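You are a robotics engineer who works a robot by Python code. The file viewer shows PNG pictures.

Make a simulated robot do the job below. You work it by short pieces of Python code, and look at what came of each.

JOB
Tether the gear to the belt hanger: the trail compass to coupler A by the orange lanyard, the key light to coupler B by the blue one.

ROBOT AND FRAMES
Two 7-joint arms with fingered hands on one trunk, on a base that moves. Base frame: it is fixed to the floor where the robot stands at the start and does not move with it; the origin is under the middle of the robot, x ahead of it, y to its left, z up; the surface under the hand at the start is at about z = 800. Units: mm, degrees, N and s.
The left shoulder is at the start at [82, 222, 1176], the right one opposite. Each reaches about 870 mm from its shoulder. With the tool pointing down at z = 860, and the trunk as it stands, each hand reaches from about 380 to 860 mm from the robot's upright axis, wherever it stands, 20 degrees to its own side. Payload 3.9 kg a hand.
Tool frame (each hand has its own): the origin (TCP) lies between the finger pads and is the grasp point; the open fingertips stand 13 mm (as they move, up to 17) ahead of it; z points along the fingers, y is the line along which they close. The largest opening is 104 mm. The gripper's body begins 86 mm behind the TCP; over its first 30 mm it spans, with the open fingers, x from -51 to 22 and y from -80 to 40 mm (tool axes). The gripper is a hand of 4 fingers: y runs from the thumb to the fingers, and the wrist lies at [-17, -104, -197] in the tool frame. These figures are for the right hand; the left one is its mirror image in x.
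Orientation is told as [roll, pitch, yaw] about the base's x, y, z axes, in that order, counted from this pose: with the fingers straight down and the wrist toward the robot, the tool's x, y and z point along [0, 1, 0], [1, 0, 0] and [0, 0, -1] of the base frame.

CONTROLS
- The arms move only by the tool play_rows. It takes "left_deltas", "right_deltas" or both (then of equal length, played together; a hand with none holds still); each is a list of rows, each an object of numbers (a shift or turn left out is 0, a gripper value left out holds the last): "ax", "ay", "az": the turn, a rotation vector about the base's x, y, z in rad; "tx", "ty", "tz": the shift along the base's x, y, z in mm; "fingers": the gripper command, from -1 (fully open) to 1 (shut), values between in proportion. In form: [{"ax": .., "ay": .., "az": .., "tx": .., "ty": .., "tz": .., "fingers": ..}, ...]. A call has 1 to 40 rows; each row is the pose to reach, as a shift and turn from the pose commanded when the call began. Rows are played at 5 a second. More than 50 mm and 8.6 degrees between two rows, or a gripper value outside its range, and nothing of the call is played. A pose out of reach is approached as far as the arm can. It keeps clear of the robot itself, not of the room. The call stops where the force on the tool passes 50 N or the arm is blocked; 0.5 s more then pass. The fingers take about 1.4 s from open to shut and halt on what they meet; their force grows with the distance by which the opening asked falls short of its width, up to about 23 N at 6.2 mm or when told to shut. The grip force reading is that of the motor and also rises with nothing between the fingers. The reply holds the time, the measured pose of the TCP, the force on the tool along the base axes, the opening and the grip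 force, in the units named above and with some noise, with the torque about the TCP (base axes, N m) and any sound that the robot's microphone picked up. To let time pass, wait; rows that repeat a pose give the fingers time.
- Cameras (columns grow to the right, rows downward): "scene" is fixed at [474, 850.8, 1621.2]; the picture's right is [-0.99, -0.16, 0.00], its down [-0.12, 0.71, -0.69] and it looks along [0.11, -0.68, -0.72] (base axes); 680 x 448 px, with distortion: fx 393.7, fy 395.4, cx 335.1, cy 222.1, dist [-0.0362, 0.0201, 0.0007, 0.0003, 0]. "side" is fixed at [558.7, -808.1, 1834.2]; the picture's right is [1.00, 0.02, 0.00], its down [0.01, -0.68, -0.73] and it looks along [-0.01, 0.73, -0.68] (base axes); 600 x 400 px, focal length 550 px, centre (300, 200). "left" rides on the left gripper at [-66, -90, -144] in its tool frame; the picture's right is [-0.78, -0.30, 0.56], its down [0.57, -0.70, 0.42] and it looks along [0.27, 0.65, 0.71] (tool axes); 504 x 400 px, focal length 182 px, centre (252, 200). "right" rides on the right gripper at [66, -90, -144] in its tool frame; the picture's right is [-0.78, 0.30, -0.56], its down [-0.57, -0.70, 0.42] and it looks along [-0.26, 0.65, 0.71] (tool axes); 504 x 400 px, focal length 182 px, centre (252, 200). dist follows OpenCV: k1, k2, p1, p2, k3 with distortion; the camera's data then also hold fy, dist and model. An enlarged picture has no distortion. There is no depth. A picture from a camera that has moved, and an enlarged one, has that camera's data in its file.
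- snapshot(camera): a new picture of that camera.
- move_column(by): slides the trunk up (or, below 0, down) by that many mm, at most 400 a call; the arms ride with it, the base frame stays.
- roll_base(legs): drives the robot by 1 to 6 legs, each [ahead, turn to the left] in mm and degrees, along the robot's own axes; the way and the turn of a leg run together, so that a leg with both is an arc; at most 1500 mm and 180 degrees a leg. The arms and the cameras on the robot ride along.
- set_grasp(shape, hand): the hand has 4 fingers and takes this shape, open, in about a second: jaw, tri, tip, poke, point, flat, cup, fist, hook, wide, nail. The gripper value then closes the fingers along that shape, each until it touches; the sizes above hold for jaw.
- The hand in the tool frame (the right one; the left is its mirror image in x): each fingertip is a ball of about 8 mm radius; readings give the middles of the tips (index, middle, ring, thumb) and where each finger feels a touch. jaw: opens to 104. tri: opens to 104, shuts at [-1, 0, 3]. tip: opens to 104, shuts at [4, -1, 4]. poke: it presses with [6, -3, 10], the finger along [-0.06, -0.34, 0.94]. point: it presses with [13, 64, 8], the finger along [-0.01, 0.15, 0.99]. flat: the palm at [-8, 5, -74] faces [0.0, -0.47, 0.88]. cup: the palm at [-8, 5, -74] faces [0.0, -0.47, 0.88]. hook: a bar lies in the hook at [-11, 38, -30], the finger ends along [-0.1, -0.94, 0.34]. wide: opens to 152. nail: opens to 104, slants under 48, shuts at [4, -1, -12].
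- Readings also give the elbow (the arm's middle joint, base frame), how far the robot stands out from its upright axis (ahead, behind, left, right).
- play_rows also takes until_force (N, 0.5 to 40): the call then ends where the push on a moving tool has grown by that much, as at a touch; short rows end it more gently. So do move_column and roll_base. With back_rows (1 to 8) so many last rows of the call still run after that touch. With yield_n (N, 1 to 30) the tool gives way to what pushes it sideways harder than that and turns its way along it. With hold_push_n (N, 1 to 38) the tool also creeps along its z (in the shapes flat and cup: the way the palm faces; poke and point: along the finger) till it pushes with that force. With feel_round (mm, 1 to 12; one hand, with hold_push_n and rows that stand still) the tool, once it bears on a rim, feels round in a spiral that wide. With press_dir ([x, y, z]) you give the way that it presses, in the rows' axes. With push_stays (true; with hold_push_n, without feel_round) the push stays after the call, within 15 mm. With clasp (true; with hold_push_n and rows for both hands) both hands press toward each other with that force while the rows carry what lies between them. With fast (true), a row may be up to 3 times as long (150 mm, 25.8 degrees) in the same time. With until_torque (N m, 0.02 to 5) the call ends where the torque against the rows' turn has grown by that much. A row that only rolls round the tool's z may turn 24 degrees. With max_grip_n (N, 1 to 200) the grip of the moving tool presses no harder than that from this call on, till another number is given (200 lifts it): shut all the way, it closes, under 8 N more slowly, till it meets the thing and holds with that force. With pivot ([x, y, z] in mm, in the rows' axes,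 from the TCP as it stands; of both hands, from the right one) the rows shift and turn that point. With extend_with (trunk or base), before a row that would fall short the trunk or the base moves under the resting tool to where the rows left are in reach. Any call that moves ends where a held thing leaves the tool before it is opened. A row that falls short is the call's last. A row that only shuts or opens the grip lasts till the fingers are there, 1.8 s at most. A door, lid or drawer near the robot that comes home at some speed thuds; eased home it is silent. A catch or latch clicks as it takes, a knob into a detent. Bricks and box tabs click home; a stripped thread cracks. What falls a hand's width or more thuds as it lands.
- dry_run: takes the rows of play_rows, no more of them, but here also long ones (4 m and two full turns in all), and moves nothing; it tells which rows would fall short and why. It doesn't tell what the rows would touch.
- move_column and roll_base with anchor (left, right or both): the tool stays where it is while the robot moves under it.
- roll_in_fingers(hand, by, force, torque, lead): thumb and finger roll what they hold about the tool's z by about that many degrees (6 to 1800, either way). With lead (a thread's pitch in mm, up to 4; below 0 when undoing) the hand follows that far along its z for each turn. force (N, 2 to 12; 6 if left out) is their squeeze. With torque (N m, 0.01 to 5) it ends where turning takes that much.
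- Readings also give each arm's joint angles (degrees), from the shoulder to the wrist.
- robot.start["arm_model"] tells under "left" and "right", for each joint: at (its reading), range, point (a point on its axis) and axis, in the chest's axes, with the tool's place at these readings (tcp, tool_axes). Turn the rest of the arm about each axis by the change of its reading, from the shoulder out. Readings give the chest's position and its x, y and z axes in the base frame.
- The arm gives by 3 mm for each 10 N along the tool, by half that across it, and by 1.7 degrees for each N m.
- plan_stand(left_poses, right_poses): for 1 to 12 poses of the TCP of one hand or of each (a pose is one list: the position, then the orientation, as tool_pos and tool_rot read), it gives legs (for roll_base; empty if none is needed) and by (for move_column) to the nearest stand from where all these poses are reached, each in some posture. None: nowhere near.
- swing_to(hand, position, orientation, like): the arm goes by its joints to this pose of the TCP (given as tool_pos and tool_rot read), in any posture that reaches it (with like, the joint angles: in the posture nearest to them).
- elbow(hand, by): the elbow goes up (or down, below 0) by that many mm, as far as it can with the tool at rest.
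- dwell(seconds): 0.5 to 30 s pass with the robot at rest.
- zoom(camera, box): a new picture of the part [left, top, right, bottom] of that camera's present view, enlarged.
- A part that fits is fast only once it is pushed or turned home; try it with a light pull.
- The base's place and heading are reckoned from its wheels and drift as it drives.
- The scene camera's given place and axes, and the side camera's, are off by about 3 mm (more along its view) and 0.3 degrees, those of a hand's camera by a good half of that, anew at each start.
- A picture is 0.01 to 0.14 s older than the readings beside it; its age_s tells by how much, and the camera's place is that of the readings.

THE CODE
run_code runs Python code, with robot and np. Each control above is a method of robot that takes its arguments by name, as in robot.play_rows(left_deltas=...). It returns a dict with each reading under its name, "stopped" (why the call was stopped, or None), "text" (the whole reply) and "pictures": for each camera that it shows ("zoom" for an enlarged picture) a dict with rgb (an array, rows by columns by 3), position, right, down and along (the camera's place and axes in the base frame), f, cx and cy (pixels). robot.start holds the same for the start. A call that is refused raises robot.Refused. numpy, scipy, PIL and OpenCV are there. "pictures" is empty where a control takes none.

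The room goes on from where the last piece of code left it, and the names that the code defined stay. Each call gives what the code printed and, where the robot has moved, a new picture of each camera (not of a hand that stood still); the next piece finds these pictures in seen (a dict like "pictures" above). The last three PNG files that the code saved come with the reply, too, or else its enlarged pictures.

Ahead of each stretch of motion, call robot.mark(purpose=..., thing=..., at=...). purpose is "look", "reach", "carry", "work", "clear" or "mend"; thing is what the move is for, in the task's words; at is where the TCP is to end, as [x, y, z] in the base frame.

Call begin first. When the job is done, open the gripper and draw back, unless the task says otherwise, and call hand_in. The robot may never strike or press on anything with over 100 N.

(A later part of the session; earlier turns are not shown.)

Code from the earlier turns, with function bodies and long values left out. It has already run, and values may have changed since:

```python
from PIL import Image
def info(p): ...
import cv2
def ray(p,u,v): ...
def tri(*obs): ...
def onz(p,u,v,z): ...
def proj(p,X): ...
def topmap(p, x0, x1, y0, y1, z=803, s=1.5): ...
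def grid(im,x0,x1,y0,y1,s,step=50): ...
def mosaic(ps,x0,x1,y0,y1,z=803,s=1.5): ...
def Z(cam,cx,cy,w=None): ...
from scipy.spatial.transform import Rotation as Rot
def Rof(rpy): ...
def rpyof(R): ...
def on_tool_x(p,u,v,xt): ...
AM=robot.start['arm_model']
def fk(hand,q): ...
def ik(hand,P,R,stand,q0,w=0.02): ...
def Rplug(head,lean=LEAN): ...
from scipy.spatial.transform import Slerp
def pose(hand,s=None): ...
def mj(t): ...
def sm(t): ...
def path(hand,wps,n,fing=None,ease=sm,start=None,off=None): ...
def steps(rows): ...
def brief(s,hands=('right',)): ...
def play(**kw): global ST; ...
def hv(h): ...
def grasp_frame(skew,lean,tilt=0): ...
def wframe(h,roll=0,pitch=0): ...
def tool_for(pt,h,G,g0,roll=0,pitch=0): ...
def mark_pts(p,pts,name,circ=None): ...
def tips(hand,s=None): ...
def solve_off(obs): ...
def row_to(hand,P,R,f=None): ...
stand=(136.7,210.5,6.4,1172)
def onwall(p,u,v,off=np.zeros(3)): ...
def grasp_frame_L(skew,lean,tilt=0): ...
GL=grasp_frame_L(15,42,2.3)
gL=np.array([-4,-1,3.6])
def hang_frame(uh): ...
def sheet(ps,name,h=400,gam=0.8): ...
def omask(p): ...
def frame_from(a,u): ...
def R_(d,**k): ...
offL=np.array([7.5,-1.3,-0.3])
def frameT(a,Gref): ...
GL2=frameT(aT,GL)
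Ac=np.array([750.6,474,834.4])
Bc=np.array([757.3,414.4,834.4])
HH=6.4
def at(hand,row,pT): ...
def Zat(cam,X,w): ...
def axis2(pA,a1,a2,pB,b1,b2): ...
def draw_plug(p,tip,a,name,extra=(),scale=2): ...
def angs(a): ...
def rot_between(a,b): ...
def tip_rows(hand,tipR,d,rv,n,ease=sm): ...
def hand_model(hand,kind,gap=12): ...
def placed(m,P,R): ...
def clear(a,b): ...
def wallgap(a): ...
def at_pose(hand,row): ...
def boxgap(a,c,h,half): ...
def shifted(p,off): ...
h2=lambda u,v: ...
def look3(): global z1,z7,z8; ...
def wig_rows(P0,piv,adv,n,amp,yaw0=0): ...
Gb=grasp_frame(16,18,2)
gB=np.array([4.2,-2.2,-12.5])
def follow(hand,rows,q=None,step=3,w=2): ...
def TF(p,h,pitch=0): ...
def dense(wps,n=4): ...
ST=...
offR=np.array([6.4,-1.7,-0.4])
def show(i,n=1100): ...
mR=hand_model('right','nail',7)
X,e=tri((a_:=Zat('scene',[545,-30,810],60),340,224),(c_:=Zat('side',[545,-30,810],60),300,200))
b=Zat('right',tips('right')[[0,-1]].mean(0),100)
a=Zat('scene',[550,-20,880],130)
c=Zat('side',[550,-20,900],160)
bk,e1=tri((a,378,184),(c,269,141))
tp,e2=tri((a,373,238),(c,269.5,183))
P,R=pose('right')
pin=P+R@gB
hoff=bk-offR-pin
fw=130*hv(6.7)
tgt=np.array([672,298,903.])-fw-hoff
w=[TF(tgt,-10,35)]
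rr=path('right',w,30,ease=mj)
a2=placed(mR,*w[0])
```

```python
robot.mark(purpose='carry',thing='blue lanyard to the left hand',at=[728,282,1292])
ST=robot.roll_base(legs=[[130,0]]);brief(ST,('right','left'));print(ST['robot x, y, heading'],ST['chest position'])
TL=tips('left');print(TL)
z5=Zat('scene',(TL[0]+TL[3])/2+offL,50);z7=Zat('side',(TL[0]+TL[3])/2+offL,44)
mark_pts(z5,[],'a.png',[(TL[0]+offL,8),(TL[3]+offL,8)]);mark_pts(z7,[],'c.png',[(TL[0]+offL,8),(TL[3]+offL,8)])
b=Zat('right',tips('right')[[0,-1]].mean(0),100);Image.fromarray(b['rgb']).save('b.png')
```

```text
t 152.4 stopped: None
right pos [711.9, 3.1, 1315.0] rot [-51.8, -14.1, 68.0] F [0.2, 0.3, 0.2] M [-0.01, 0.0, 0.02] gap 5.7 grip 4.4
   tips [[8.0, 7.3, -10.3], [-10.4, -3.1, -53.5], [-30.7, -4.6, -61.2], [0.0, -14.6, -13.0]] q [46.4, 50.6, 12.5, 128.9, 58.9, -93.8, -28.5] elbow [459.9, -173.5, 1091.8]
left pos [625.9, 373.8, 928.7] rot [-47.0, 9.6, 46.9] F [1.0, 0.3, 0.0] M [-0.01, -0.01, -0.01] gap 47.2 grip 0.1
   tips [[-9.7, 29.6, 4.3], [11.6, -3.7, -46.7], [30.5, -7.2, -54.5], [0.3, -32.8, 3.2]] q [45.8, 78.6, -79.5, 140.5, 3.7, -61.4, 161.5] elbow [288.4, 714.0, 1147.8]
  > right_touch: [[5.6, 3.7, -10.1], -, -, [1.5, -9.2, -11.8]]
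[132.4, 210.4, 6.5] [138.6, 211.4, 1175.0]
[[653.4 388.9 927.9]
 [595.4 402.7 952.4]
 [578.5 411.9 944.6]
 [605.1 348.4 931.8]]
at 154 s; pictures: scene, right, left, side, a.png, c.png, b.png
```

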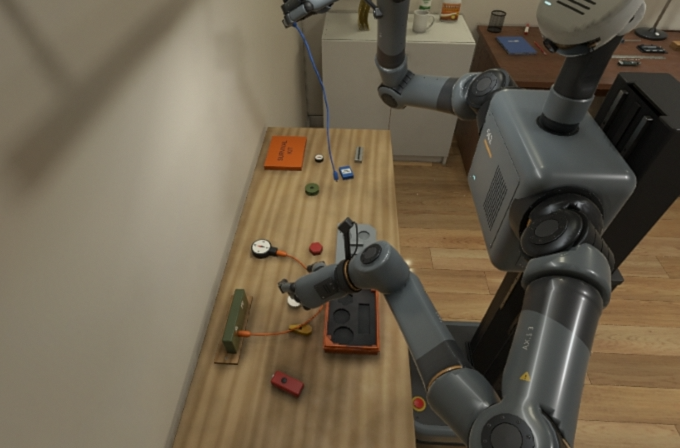

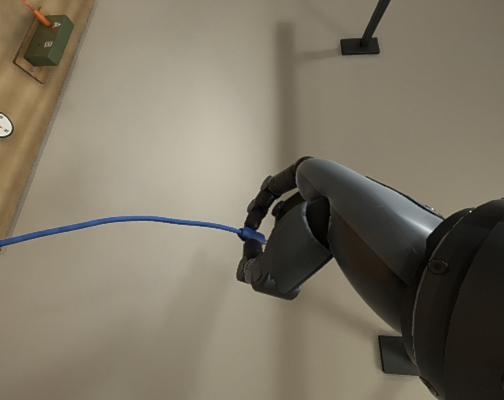

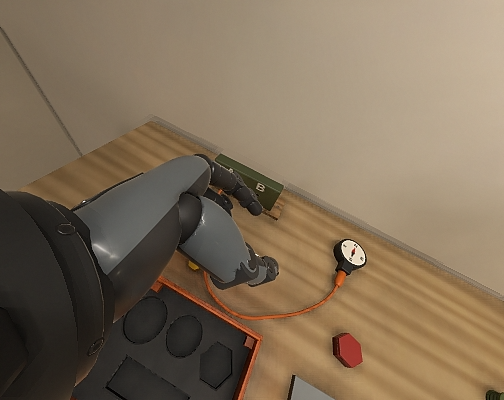

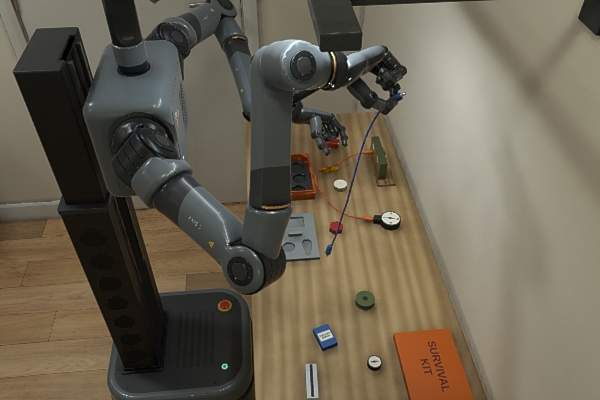

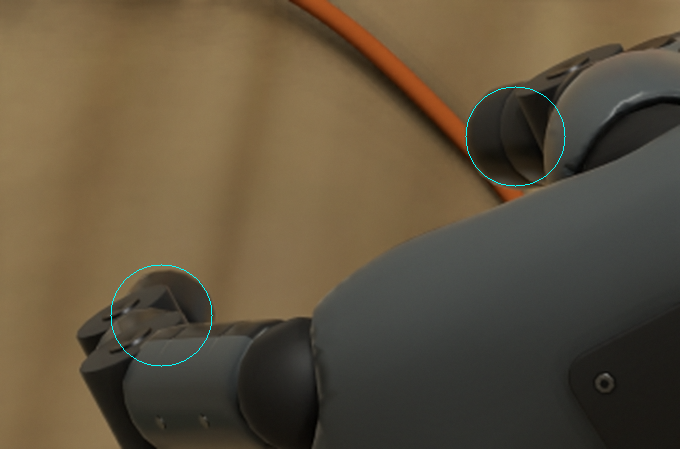

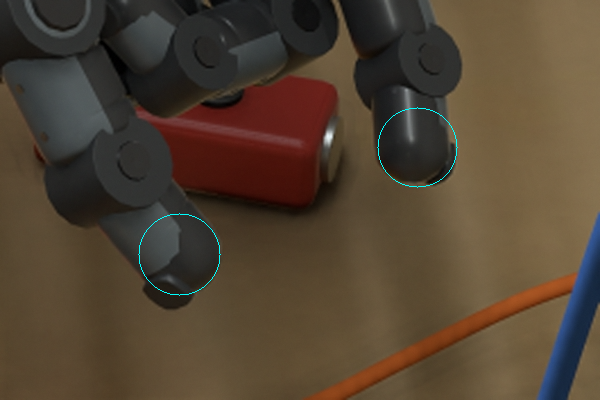

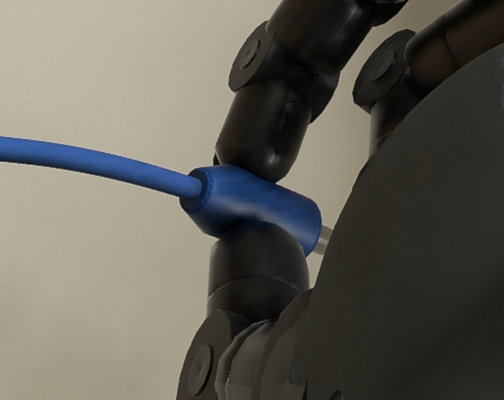

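```python
stand=(132.4,210.4,6.5,1175)
mL=hand_model('left','tip',13);mLo=hand_model('left','tip',30)
for UH in (125,115,105):
    RLg=hang_frame(UH)@GL.T
    Pg=np.array([672,298,889.])-RLg@gL
    PB,RB=tool_for(Bc-offL-45*hv(HH),HH,GL,gL);PB2,_=tool_for(Bc-offL-14*hv(HH),HH,GL,gL)
    Rm=Slerp([0,1],Rot.from_matrix([RLg,RB]))([0.5,0.9]).as_matrix()
    lr=path('left',[(Pg+55*hv(UH),RLg),(Pg,RLg)],8,ease=lambda t:t)
    PL,RL=pose('left')
    seq=[row_to('left',*at) for at in [(Pg+55*hv(UH),RLg),(Pg,RLg)]]
    cs=path('left',[([682,355,900],Rm[0]),(PB+[-12,-10,22],Rm[1]),(PB,RB)],28,start=(Pg,RLg))
    for r_ in cs:
        seq.append(row_to('left',Pg+[r_['tx'],r_['ty'],r_['tz']],Rot.from_rotvec([r_['ax'],r_['ay'],r_['az']]).as_matrix()@RLg))
    seq.append(row_to('left',PB2,RB))
    print(UH,robot.dry_run(left_deltas=seq)['text'])
    follow('left',seq,step=3)
```

```text
125 every row is in reach
left fingertips at the last pose, as now bent (base frame): [[739.0, 383.0, 838.0], [711.0, 420.0, 882.0], [718.0, 429.0, 899.0], [729.0, 444.0, 833.0]]
2 0.3 [ 49.  57. -82. 125.   3. -67. 161.] [ 353.  660. 1083.]
5 0.0 [ 50.  59. -83. 125.   1. -65. 156.] [ 351.  665. 1089.]
8 0.1 [ 52.  62. -85. 125.  -3. -61. 147.] [ 347.  673. 1104.]
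11 0.1 [ 55.  66. -88. 124.  -9. -53. 135.] [ 340.  683. 1125.]
14 0.2 [ 58.  70. -92. 121. -18. -43. 123.] [ 332.  692. 1146.]
17 0.2 [ 60.  74. -94. 117. -28. -31. 112.] [ 324.  698. 1162.]
20 0.6 [ 59.  75. -93. 111. -43. -19. 106.] [ 318.  701. 1162.]
23 1.5 [ 52.  74. -83. 105. -58.  -8. 102.] [ 310.  702. 1142.]
26 1.9 [ 40.  70. -70. 100. -62.   1.  90.] [ 298.  699. 1104.]
29 0.7 [ 36.  67. -65.  98. -63.   5.  83.] [ 293.  696. 1087.]
115 every row is in reach
left fingertips at the last pose, as now bent (base frame): [[739.0, 383.0, 838.0], [711.0, 420.0, 882.0], [718.0, 429.0, 899.0], [729.0, 444.0, 833.0]]
2 0.3 [ 50.  62. -82. 124.   4. -54. 154.] [ 342.  675. 1100.]
5 0.0 [ 51.  63. -83. 124.   3. -53. 150.] [ 341.  677. 1105.]
8 0.1 [ 53.  66. -85. 124.  -0. -49. 141.] [ 338.  683. 1119.]
11 0.1 [ 55.  69. -88. 123.  -6. -43. 130.] [ 334.  690. 1136.]
14 0.1 [ 58.  72. -91. 120. -14. -35. 118.] [ 328.  695. 1153.]
17 0.2 [ 60.  75. -93. 116. -25. -25. 107.] [ 322.  699. 1164.]
20 0.6 [ 57.  75. -90. 111. -39. -16. 101.] [ 316.  702. 1158.]
23 1.2 [ 49.  73. -81. 105. -51.  -7.  94.] [ 306.  703. 1136.]
26 1.2 [ 41.  70. -71. 100. -56.   1.  83.] [ 298.  699. 1105.]
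29 0.5 [ 37.  68. -66.  98. -58.   4.  79.] [ 294.  696. 1091.]
105 every row is in reach
left fingertips at the last pose, as now bent (base frame): [[739.0, 383.0, 838.0], [711.0, 420.0, 882.0], [718.0, 429.0, 899.0], [729.0, 444.0, 833.0]]
2 0.5 [ 52.  65. -83. 122.   8. -41. 147.] [ 337.  683. 1117.]
5 0.0 [ 53.  66. -84. 122.   7. -40. 143.] [ 336.  685. 1122.]
8 0.1 [ 55.  68. -86. 122.   4. -38. 134.] [ 335.  689. 1135.]
11 0.1 [ 58.  71. -89. 121.  -2. -33. 124.] [ 332.  693. 1150.]
14 0.1 [ 61.  73. -92. 119.  -9. -27. 112.] [ 328.  696. 1163.]
17 0.2 [ 61.  75. -93. 116. -20. -20. 102.] [ 323.  699. 1170.]
20 0.6 [ 57.  75. -89. 111. -34. -13.  95.] [ 316.  702. 1159.]
23 1.0 [ 49.  73. -81. 106. -45.  -6.  87.] [ 306.  703. 1135.]
26 0.9 [ 41.  70. -72. 101. -51.   0.  78.] [ 298.  699. 1106.]
29 0.4 [ 38.  68. -68.  99. -52.   3.  74.] [ 295.  697. 1093.]
at 157 s; pictures: scene, side
```

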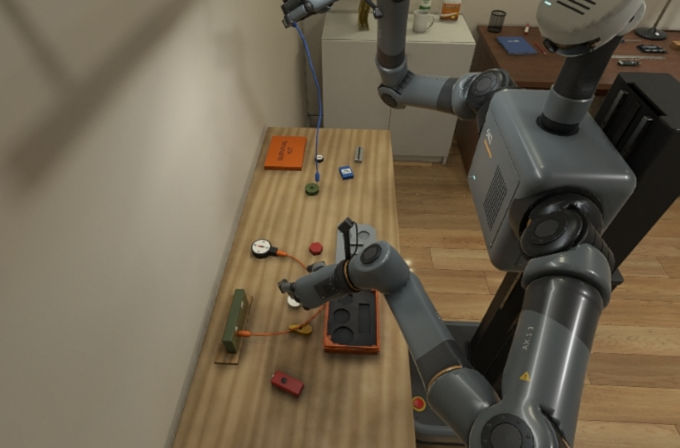

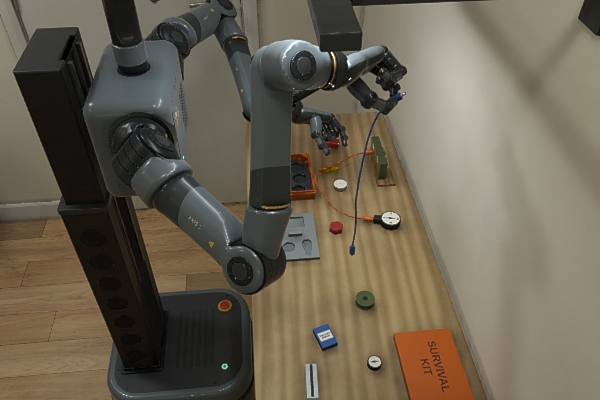

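```python
UH=115;RLg=hang_frame(UH)@GL.T
hp=np.array([672,298,889.])
tgt=np.array([672,298,903.])-Rot.from_euler('z',4,degrees=True).apply(hoff)
wr=[TF(tgt,-10,35)]
rr=path('right',wr,34,ease=mj)
Ppre=hp+62*hv(UH)-RLg@gL
lr=path('left',[(Ppre,RLg)],34,ease=mj)
print(steps(rr),steps(lr),robot.dry_run(right_deltas=rr,left_deltas=lr)['text'])
robot.mark(purpose='carry',thing='blue lanyard to the left hand',at=[float(v) for v in wr[0][0]])
play(right_deltas=rr,left_deltas=lr);brief(ST,('right','left'))
def bmask(p):
    im=p['rgb'].astype(float);return (im[...,2]>1.35*im[...,1])&(im[...,2]>45)&(im[...,2]>2.0*im[...,0])
z5=Zat('scene',hp+offL,70);z7=Zat('side',hp+offL,60)
Image.fromarray(z5['rgb']).save('a.png');Image.fromarray(z7['rgb']).save('c.png')
b=Zat('right',tips('right')[[0,-1]].mean(0),100);Image.fromarray(b['rgb']).save('b.png')
```

```text
(np.float64(15.7), np.float64(0.2)) (np.float64(2.6), np.float64(0.6)) every row is in reach
left fingertips at the last pose, as now bent (base frame): [[672.0, 369.0, 889.0], [617.0, 392.0, 913.0], [603.0, 404.0, 905.0], [618.0, 338.0, 893.0]]
right fingertips at the last pose, as now bent (base frame): [[717.0, 298.0, 1294.0], [690.0, 286.0, 1332.0], [693.0, 278.0, 1350.0], [713.0, 274.0, 1296.0]]
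t 164.3 stopped: None
right pos [729.1, 285.7, 1291.4] rot [-51.9, -13.6, 72.0] F [0.3, 0.2, -0.2] M [-0.01, -0.01, 0.02] gap 5.7 grip 3.6
   tips [[8.0, 7.3, -10.3], [-10.4, -3.1, -53.5], [-30.7, -4.6, -61.2], [0.0, -14.6, -13.0]] q [72.6, 33.2, -33.6, 116.2, 32.8, -86.4, -4.7] elbow [535.2, -44.0, 1150.4]
left pos [642.7, 358.0, 890.5] rot [-47.4, 9.6, 36.6] F [0.5, 0.2, 0.1] M [0.01, 0.01, 0.0] gap 47.2 grip 0.0
   tips [[-9.7, 29.6, 4.3], [11.6, -3.7, -46.7], [30.5, -7.2, -54.5], [0.3, -32.8, 3.2]] q [34.3, 71.8, -70.5, 130.6, 1.9, -48.7, 148.7] elbow [278.0, 709.4, 1098.0]
  > right_touch: [[6.9, 3.0, -10.4], -, -, [1.9, -8.5, -10.8]]
  > left joints allow a turn about the tool's z of: [360.0, -90.0]
  > right joints allow a turn about the tool's z of: [120.0, -190.0]
at 166 s; pictures: scene, right, left, side, a.png, c.png, b.png
```

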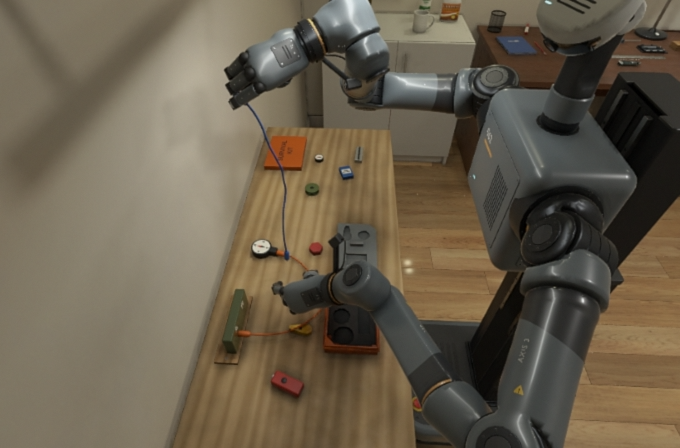

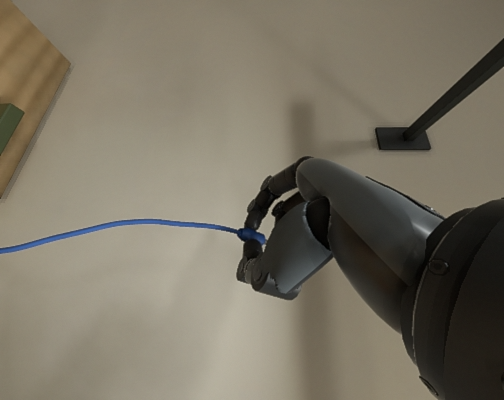

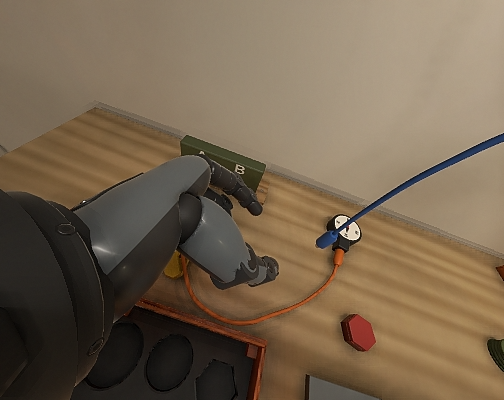

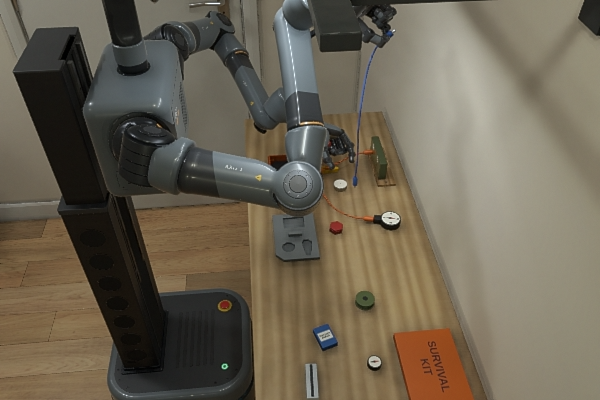

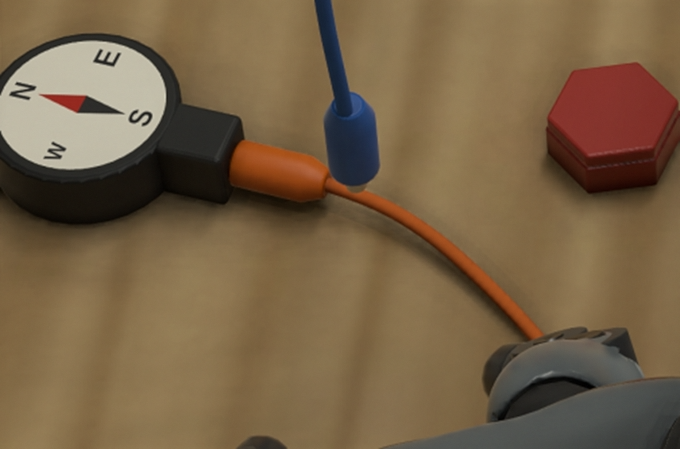

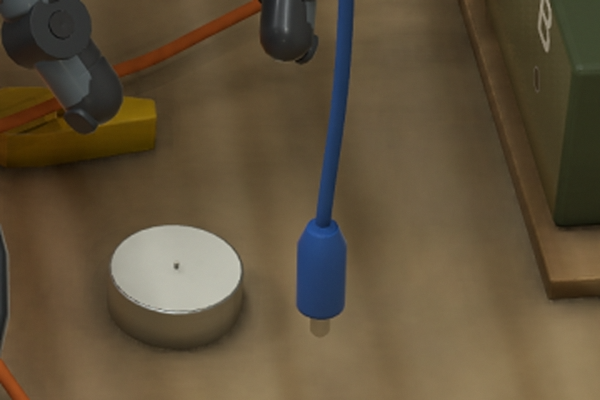

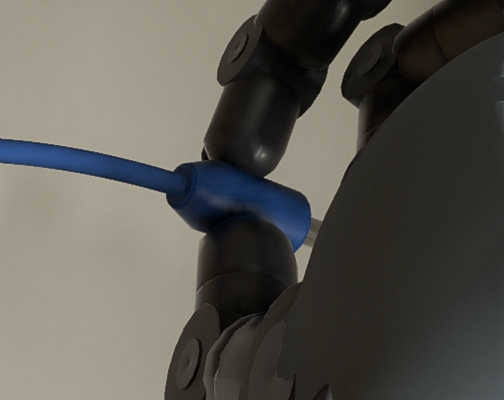

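```python
import time
def zbox(p):  # same zoom again
    return p
u5=proj(robot.snapshot(camera='scene')['pictures']['scene'],hp+offL);u7=proj(robot.snapshot(camera='side')['pictures']['side'],hp+offL)
def body(p,rad):
    m=bmask(p).astype(np.uint8);k=cv2.getStructuringElement(cv2.MORPH_ELLIPSE,(rad,rad));m=cv2.morphologyEx(m,cv2.MORPH_OPEN,k);ys,xs=np.nonzero(m)
    return (xs.mean(),ys.mean()) if len(xs) else None
out=[]
for k in range(8):
    z5=Z('scene',*u5,70);z7=Z('side',*u7,60)
    c5,c7=body(z5,31),body(z7,29)
    X,e=tri((z5,*c5),(z7,*c7));out.append(X);print(np.round(c5,1),np.round(c7,1),X,e)
print(np.mean(out,0))
Image.fromarray(z5['rgb']).save('a.png');Image.fromarray(z7['rgb']).save('c.png')
```

```text
[320.8 201.2] [324.1 217.2] [685.8 290.2 888.3] [0.2 0.2]
[320.6 201. ] [324.  217.2] [685.8 290.2 888.4] [0.3 0.3]
[320.4 201.6] [324.  217.2] [685.8 290.3 888.3] [0.3 0.3]
[321.3 200.5] [324.  217.1] [685.7 290.1 888.5] [0.2 0.2]
[321.3 200.4] [324.  217.2] [685.7 290.1 888.5] [0.2 0.2]
[320.8 200.2] [324.1 217.2] [685.8 290.1 888.5] [0.3 0.3]
[321. 201.] [324. 217.] [685.7 290.2 888.4] [0.2 0.2]
[320.4 201.1] [323.9 217. ] [685.8 290.3 888.4] [0.3 0.3]
[685.8 290.2 888.4]
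at 167 s; pictures: a.png, c.png
```

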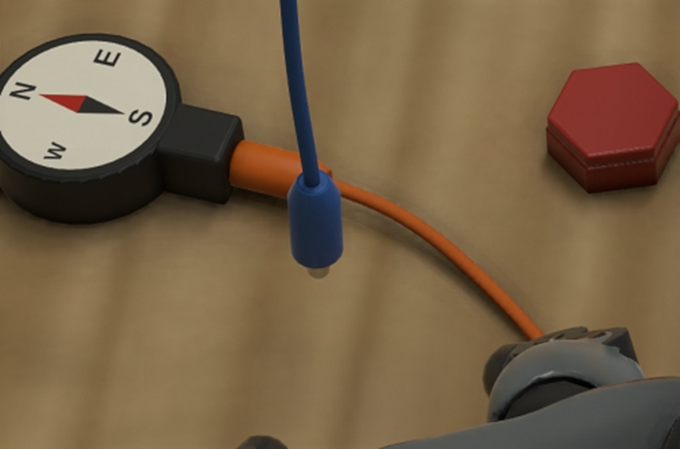

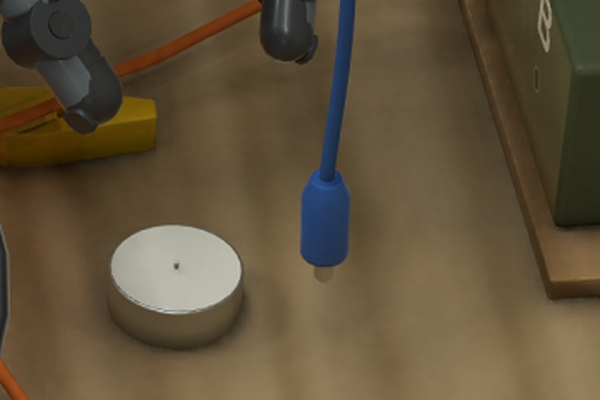

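```python
out=[]
ST=robot.dwell(seconds=3)
for k in range(7):
    ST=robot.dwell(seconds=0.5)
    z5=Z('scene',*u5,70);z7=Z('side',*u7,60)
    c5,c7=body(z5,31),body(z7,29)
    X,e=tri((z5,*c5),(z7,*c7));out.append(X);print(ST['time'],np.round(c5,1),np.round(c7,1),X,e)
print(np.mean(out,0))
Image.fromarray(z5['rgb']).save('a.png');Image.fromarray(z7['rgb']).save('c.png')
```

```text
170.4 [317.9 206.8] [324.7 213.1] [686.1 292.  888.3] [0.3 0.3]
171.0 [318.  207.3] [324.9 213.4] [686.1 292.  888.1] [0.2 0.2]
171.5 [317.9 206.3] [324.8 213.4] [686.1 291.9 888.3] [0.3 0.3]
172.0 [317.4 206.5] [324.9 213.4] [686.2 291.9 888.3] [0.3 0.3]
172.5 [317.4 206. ] [324.9 213.3] [686.2 291.9 888.3] [0.3 0.3]
173.0 [317.9 206.1] [325.  213.5] [686.1 291.8 888.3] [0.3 0.3]
173.5 [317.6 205.8] [324.9 213.3] [686.1 291.8 888.4] [0.3 0.3]
[686.1 291.9 888.3]
at 174 s; pictures: scene, side, a.png, c.png
```

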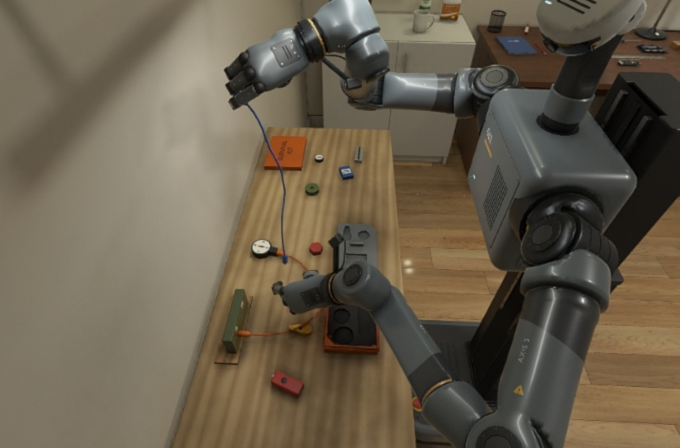

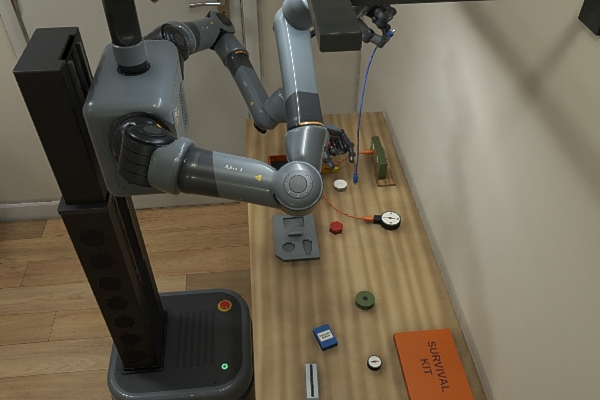

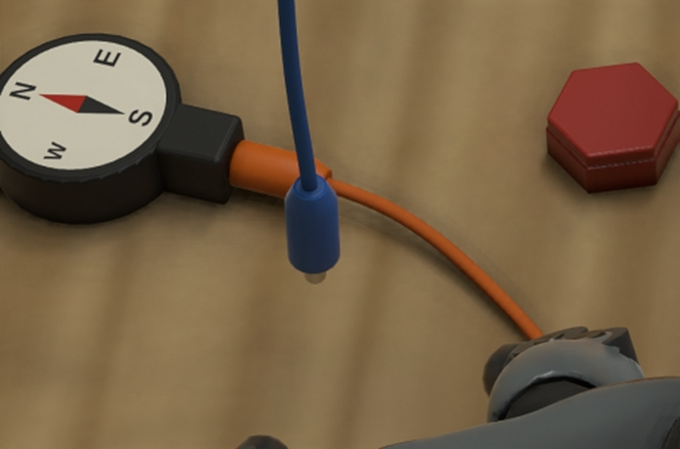

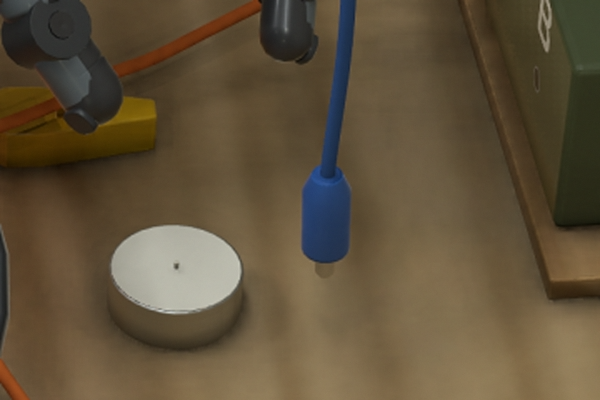

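```python
b_,e1=tri((z5,310,188),(z7,328,174));t_,e2=tri((z5,315.5,277),(z7,324.5,272));print(b_,e1,t_,e2,np.linalg.norm(t_-b_))
axh=(t_-b_)/np.linalg.norm(t_-b_);print(axh.round(3))
W=frame_from(axh,hv(UH));RLg=W@GL.T
tgt=b_-offL+14*axh;PLg=tgt-RLg@gL;print(tgt,PLg)
lr=path('left',[(PLg+30*W[:,2],RLg),(PLg,RLg)],11,fing=(0.1,0.42));print(steps(lr))
robot.mark(purpose='reach',thing='blue lanyard, free plug',at=[float(v) for v in PLg])
play(left_deltas=lr);brief(ST,('left',));TL=tips('left');print(TL,(TL[0]+TL[3])/2)
z5=Zat('scene',tgt+offL,45);z7=Zat('side',tgt+offL,40);z6=Z('left',262,240,84)
mark_pts(z5,[],'a.png',[(TL[0]+offL,8),(TL[3]+offL,8)]);mark_pts(z7,[],'c.png',[(TL[0]+offL,8),(TL[3]+offL,8)]);mark_pts(z6,[],'b.png',[(TL[0],8),(TL[3],8)])
```

```text
[686.3 295.  899.2] [0.2 0.2] [687.9 295.6 864.4] [0.3 0.3] 34.80104524419018
[ 0.  0. -1.]
[679.5 296.5 885.5] [677.  301.4 884.8]
(np.float64(9.3), np.float64(0.7))
t 176.0 stopped: None
left pos [675.8, 302.8, 884.4] rot [-48.2, 6.6, 36.7] F [-0.2, 0.1, -0.2] M [-0.02, -0.01, -0.03] gap 32.8 grip 0.0
   tips [[-8.2, 22.0, 4.7], [10.8, -4.0, -45.0], [30.5, -7.2, -54.5], [0.5, -22.5, 2.9]] q [39.2, 57.5, -73.1, 122.4, -0.7, -55.9, 147.5] elbow [328.3, 667.9, 1056.2]
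  > right_touch: [[6.3, 2.9, -9.6], -, -, [2.0, -8.8, -10.9]]
  > left joints allow a turn about the tool's z of: [50.0, -90.0]
[[699.  308.9 884.8]
 [650.3 334.6 906.7]
 [634.9 348.3 898.7]
 [658.8 287.8 884.7]] [678.9 298.3 884.8]
at 176 s; pictures: scene, left, side, a.png, c.png, b.png
```

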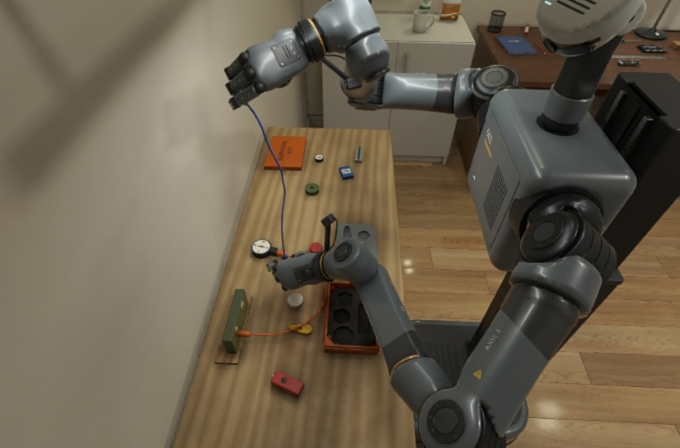

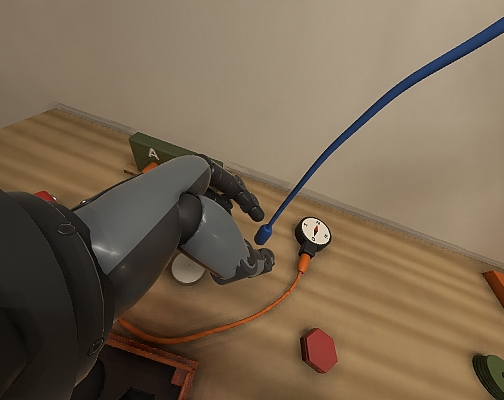

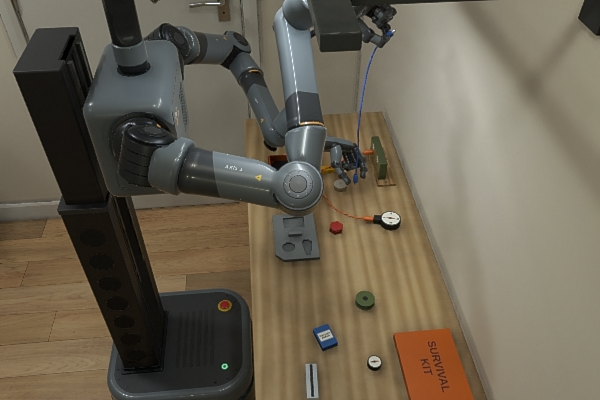

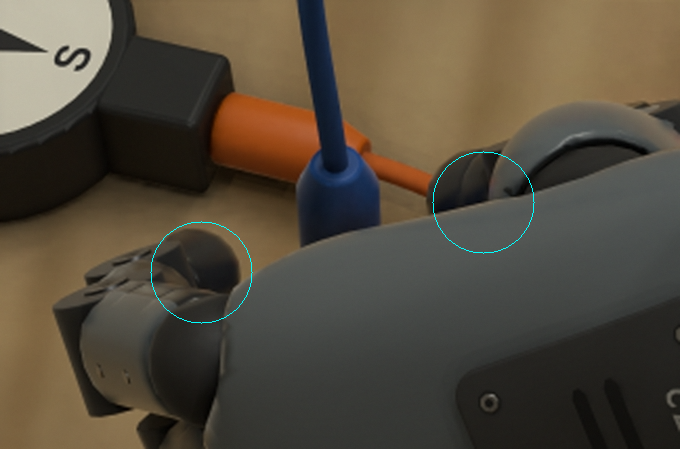

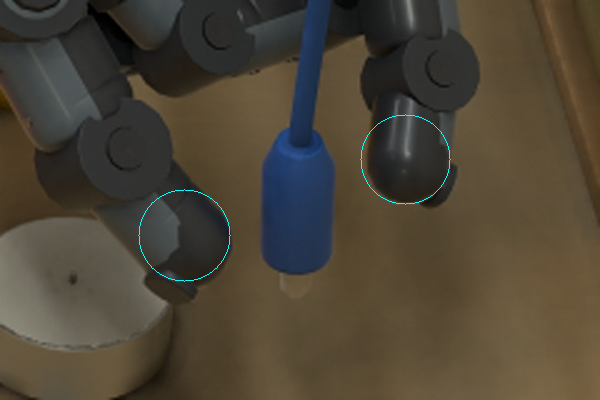

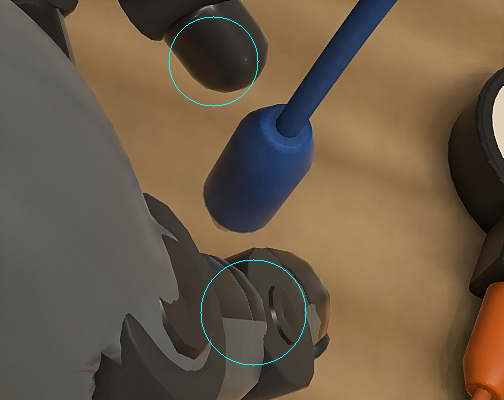

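```python
bi,e1=tri((z5,195,276),(z7,407,162));bt,e2=tri((z5,476,203),(z7,188,241));pb,e3=tri((z5,335,165),(z7,302,141))
print(bi,e1,bt,e2,pb,e3,np.linalg.norm(bi-bt))
print('off idx',bi-TL[0],'off thumb',bt-TL[3])
mid=(bi+bt)/2;pc=pb+14*axh
print('plug point - mid in (ahead,left,up):',W.T@(pc-mid),' tips rel',W.T@(bi-mid))
mid2=(TL[0]+TL[3])/2+offL;print('by readings',W.T@(pc-mid2))
PL,RL=pose('left');print('by gL',W.T@(pc-offL-PL-RL@gL))
```

```text
[707.2 307.9 883.7] [0.3 0.3] [667.3 286.2 883.3] [0.2 0.2] [686.6 294.7 899.4] [0.2 0.2] 45.40051995038133
off idx [ 8.2 -1.  -1.2] off thumb [ 8.5 -1.6 -1.4]
plug point - mid in (ahead,left,up): [-1.9  0.7 -1.9]  tips rel [  1.  -22.6   1.4]
by readings [-0.9  0.  -2.3]
by gL [-0.6 -0.7 -2.2]
at 176 s; pictures: none, as the robot has not moved
```

```python
d=W@np.array([-0.8,0.3,-2.9])
rows=[R_(0.5*d,fingers=0.46),R_(d,fingers=0.52),R_(d,fingers=0.6),R_(d,fingers=0.7),R_(d,fingers=1),R_(d,fingers=1),R_(d,fingers=1)]
play(left_deltas=rows,max_grip_n=16);brief(ST,('left','right'));TL=tips('left');print(TL)
z5=Zat('scene',tgt+offL,45);z7=Zat('side',tgt+offL,40);z6=Z('left',262,240,84)
mark_pts(z5,[],'a.png',[]);mark_pts(z7,[],'c.png',[]);mark_pts(z6,[],'b.png',[])
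```

```text
t 178.7 stopped: None
left pos [676.7, 299.0, 883.0] rot [-48.3, 6.6, 36.7] F [0.4, 0.2, 0.6] M [0.03, 0.0, -0.01] gap 13.8 grip 16.4
   tips [[-8.3, 9.4, 3.4], [11.0, -2.9, -55.5], [29.7, -4.9, -64.5], [1.6, -11.9, 2.0]] q [39.4, 57.0, -73.1, 122.3, -0.6, -56.2, 147.4] elbow [326.8, 667.9, 1056.6]
right pos [729.2, 285.6, 1291.4] rot [-51.9, -13.6, 71.9] F [0.3, 0.6, -0.1] M [-0.01, 0.01, 0.0] gap 5.7 grip 4.0
   tips [[8.0, 7.3, -10.3], [-10.4, -3.1, -53.5], [-30.7, -4.6, -61.2], [0.0, -14.6, -13.0]] q [72.8, 33.2, -33.5, 116.1, 32.9, -86.4, -4.7] elbow [535.2, -44.0, 1150.4]
  > left_touch: [[-6.5, 6.9, 1.8], -, -, [-1.0, -6.2, 2.3]]
  > right_touch: [[6.1, 3.2, -9.8], -, -, [2.3, -8.8, -11.0]]
  > left joints allow a turn about the tool's z of: [50.0, -90.0]
[[689.4 298.4 885.8]
 [647.9 338.3 911.9]
 [634.1 352.  904.2]
 [667.2 291.4 881.9]]
at 179 s; pictures: scene, left, side, a.png, c.png, b.png
```

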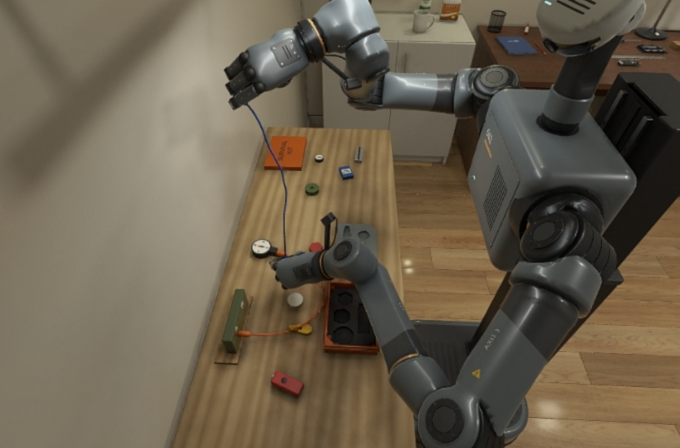

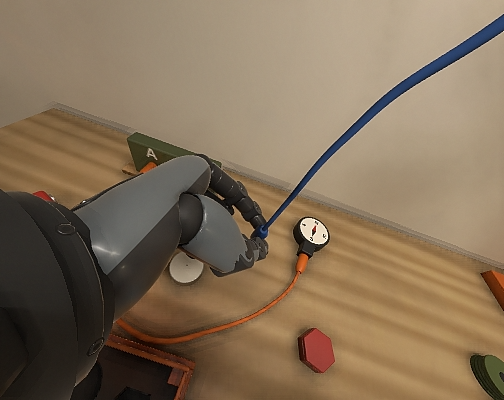

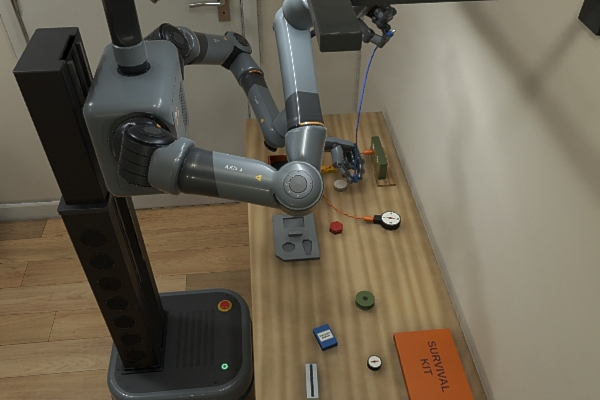

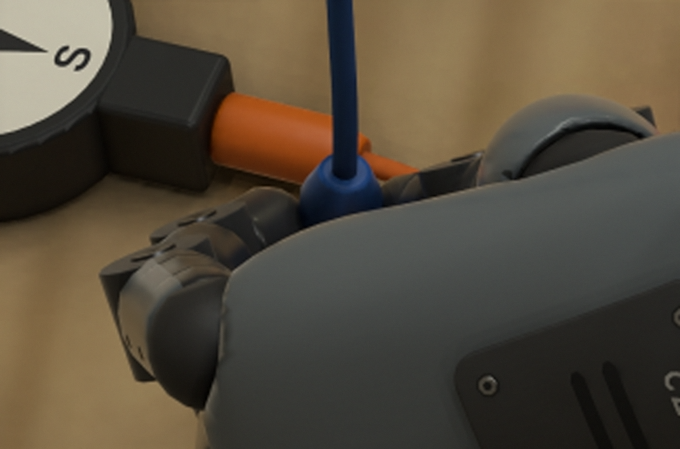

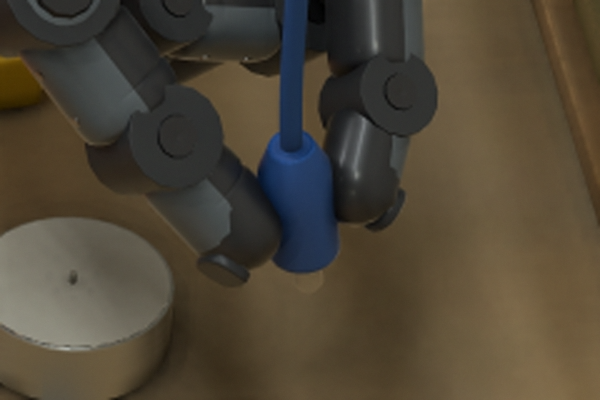

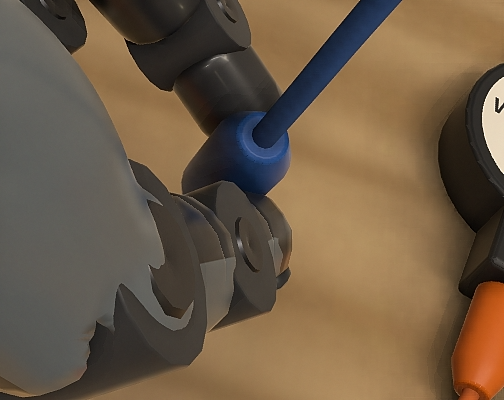

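```python
pb,e=tri((z5,344,173),(z7,291,147));o,d=ray(z7,309,281)
Lx=34.3
bq=(o-pb)@d;disc=bq*bq-((o-pb)@(o-pb)-Lx**2);sol=[o+d*(-bq+s*np.sqrt(disc)) for s in (1,-1)]
pt=max(sol,key=lambda X:(pb-X)[2]);aw=(pt-pb)/Lx;print(pb,e,pt,aw.round(3))
offL=np.array([8.0,-1.3,-0.9])
PL,RL=pose('left');aT=RL.T@aw;tipT=RL.T@(pb+36.5*aw-offL-PL);print('axis tool',aT.round(3),'planned',GL[:,0].round(3),'orange',GL2[:,0].round(3),'tip tool',tipT)
draw_plug(z7,pb+36.5*aw,aw,'c.png');draw_plug(shifted(z6,offL),pb+36.5*aw,aw,'b.png');draw_plug(z5,pb+36.5*aw,aw,'a.png')
GL3=frameT(aT,GL)
PB,RB=tool_for(Bc-offL-22*hv(HH)+[0,0,1],HH,GL3,tipT);print(PB,rpyof(RB))
```

```text
[685.  294.9 897.9] [0.4 0.4] [690.3 297.7 864.1] [ 0.2  0.1 -1. ]
axis tool [0.7 0.3 0.7] planned [0.7 0.2 0.7] orange [0.7 0.3 0.7] tip tool [12.3  7.2 15.5]
[706.6 412.8 838.8] [ 39.8 -11.5 -66.7]
at 179 s; pictures: c.png, b.png, a.png
```

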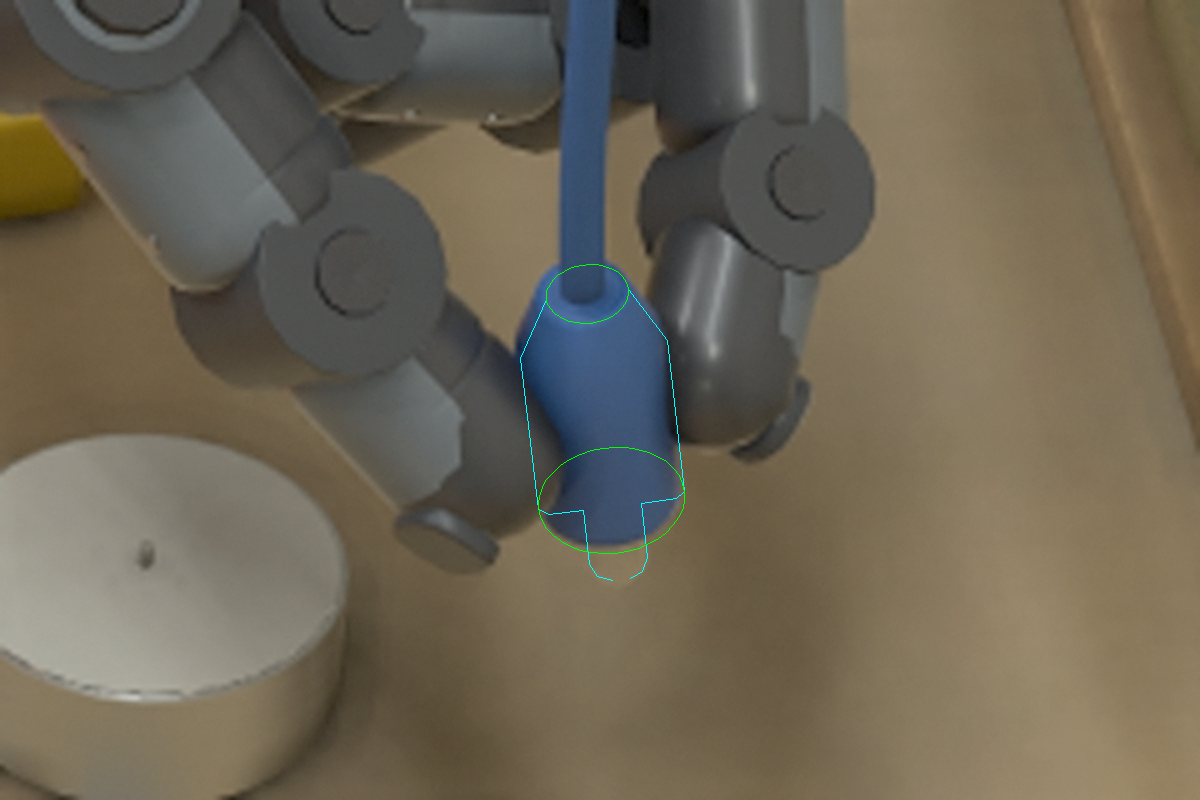

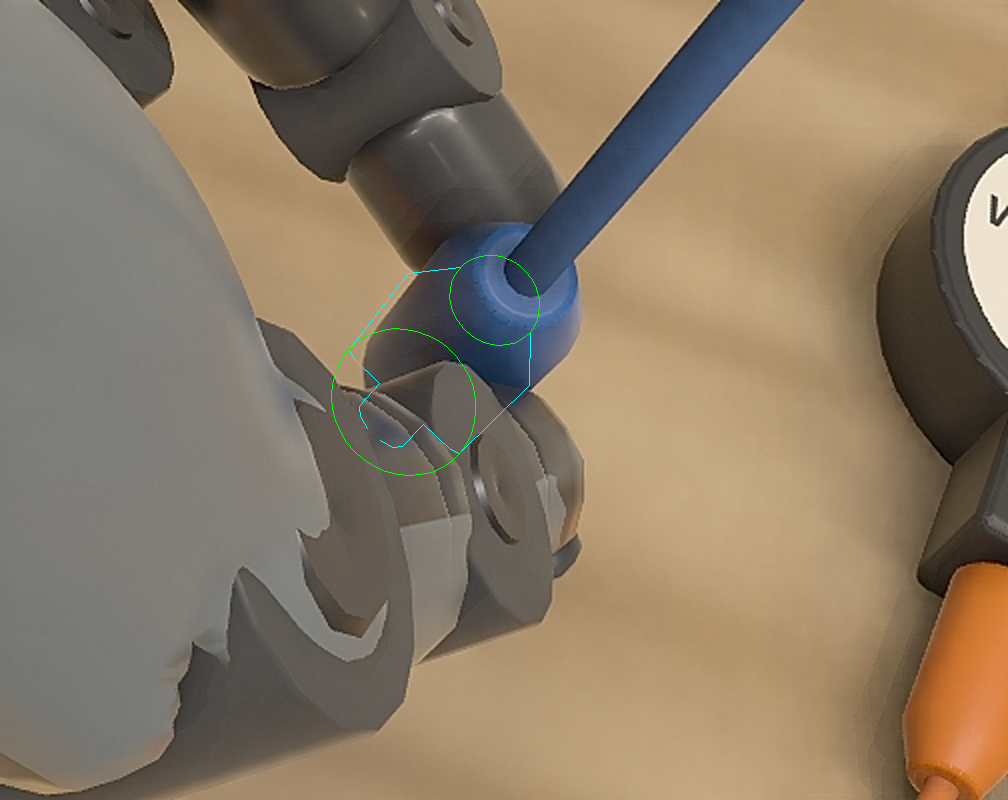

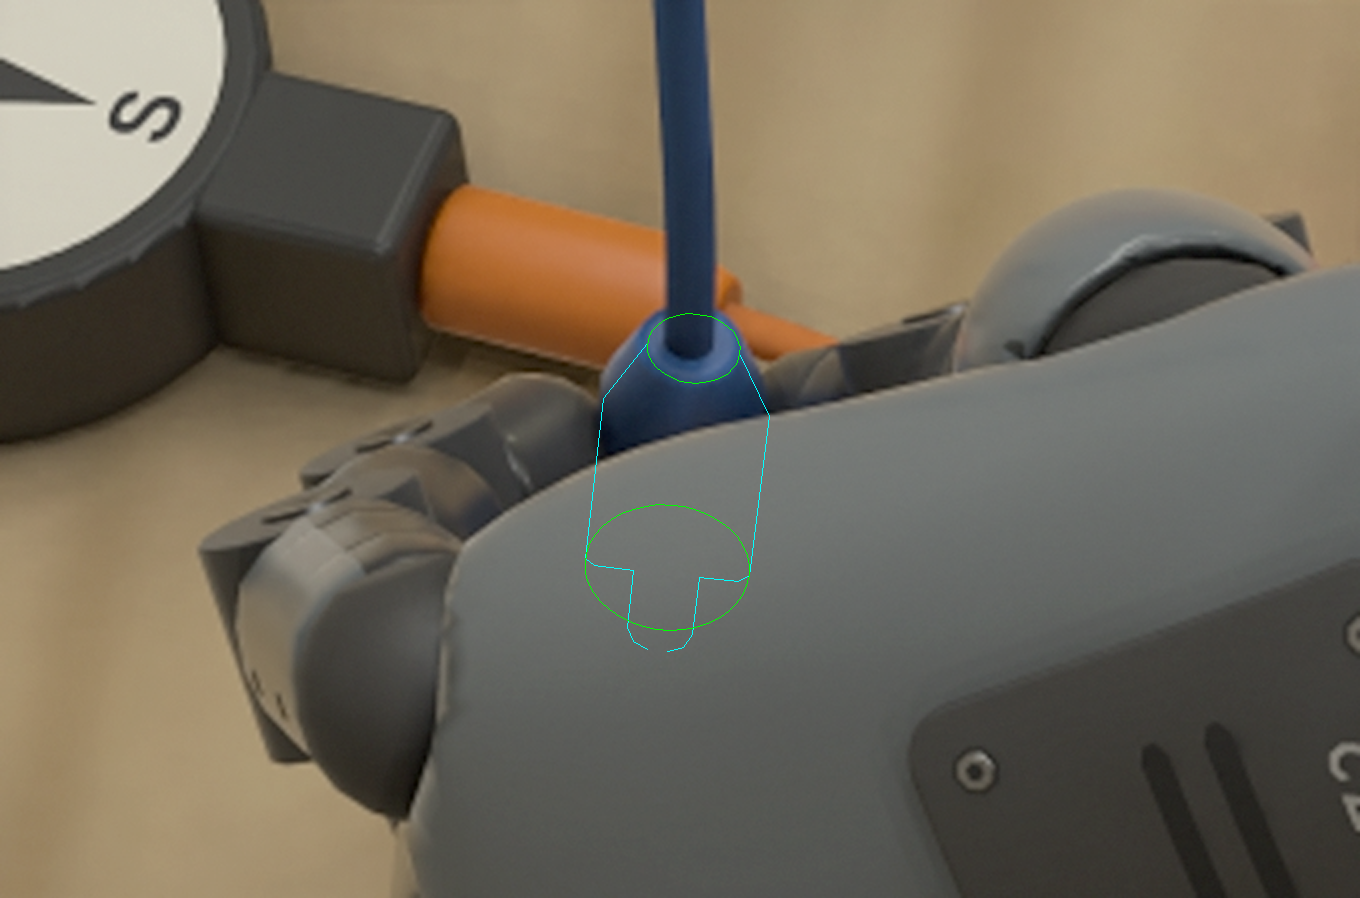

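```python
PL,RL=pose('left')
Rm=Slerp([0,1],Rot.from_matrix([RL,RB]))([0.5,0.9]).as_matrix()
wl=[([678,358,895],Rm[0]),(PB+[-12,-10,22],Rm[1]),(PB,RB)]
lr=path('left',wl,28)
wr=[TF([660,265,1170],-12,33),TF([612,240,1040],-15,22)]
rr=path('right',wr,28);print(steps(lr),steps(rr))
print(robot.dry_run(right_deltas=rr,left_deltas=lr)['text'])
cordA=np.array([[*(Ac-offL-s*hv(HH)),6.5] for s in np.arange(0,30,4)])
for k in list(range(0,28,3)):
    Pl,Rl=at_pose('left',lr[k]);Pr,Rr=at_pose('right',rr[k]);A_=placed(mL,Pl,Rl);B_=placed(mR,Pr,Rr)
    a1=Pl+Rl@(tipT-36*aT);a2=Pr+Rr@(gB-13*Gb[:,0])
    print(k,a1.round(0),a2.round(0),np.linalg.norm(a1-a2).round(0),clear(A_,B_)[0],'low',(A_[:,2]-A_[:,3]).min().round(0),'plugA',clear(A_,cordA)[0],'hanger',boxgap(A_,np.array([772,448,833.])-offL,HH,np.array([17,62,33])))
A_=placed(mLo,PB+33*hv(HH),RB);print('open at B',clear(A_,cordA))
```

```text
(np.float64(8.0), np.float64(7.0)) (np.float64(15.8), np.float64(1.3))
every row is in reach
left fingertips at the last pose, as now bent (base frame): [[708.0, 401.0, 835.0], [677.0, 414.0, 889.0], [683.0, 423.0, 907.0], [704.0, 425.0, 837.0]]
right fingertips at the last pose, as now bent (base frame): [[613.0, 252.0, 1039.0], [594.0, 239.0, 1081.0], [600.0, 230.0, 1098.0], [607.0, 228.0, 1040.0]]
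0 [677. 297. 898.] [ 706.  288. 1287.] 390.0 228.4 low 868.0 plugA 104.3 hanger 69.2
3 [676. 301. 901.] [ 700.  286. 1275.] 375.0 218.3 low 875.0 plugA 104.1 hanger 67.5
6 [675. 311. 905.] [ 688.  282. 1251.] 347.0 201.0 low 879.0 plugA 104.3 hanger 66.6
9 [673. 325. 906.] [ 672.  277. 1216.] 314.0 185.0 low 880.0 plugA 103.7 hanger 67.3
12 [670. 342. 904.] [ 655.  269. 1175.] 281.0 177.1 low 878.0 plugA 105.2 hanger 71.8
15 [669. 361. 897.] [ 637.  262. 1133.] 258.0 159.4 low 874.0 plugA 100.0 hanger 67.6
18 [673. 380. 880.] [ 622.  255. 1095.] 254.0 147.5 low 861.0 plugA 75.3 hanger 55.5
21 [680. 396. 861.] [ 610.  249. 1063.] 259.0 147.6 low 847.0 plugA 52.4 hanger 47.8
24 [688. 406. 844.] [ 603.  245. 1042.] 270.0 154.4 low 832.0 plugA 36.4 hanger 38.7
27 [692. 409. 836.] [ 600.  243. 1035.] 275.0 156.8 low 825.0 plugA 30.6 hanger 32.3
open at B (np.float64(12.7), array([715., 444., 845.]), array([715., 472., 835.]))
at 179 s; pictures: scene, side
```

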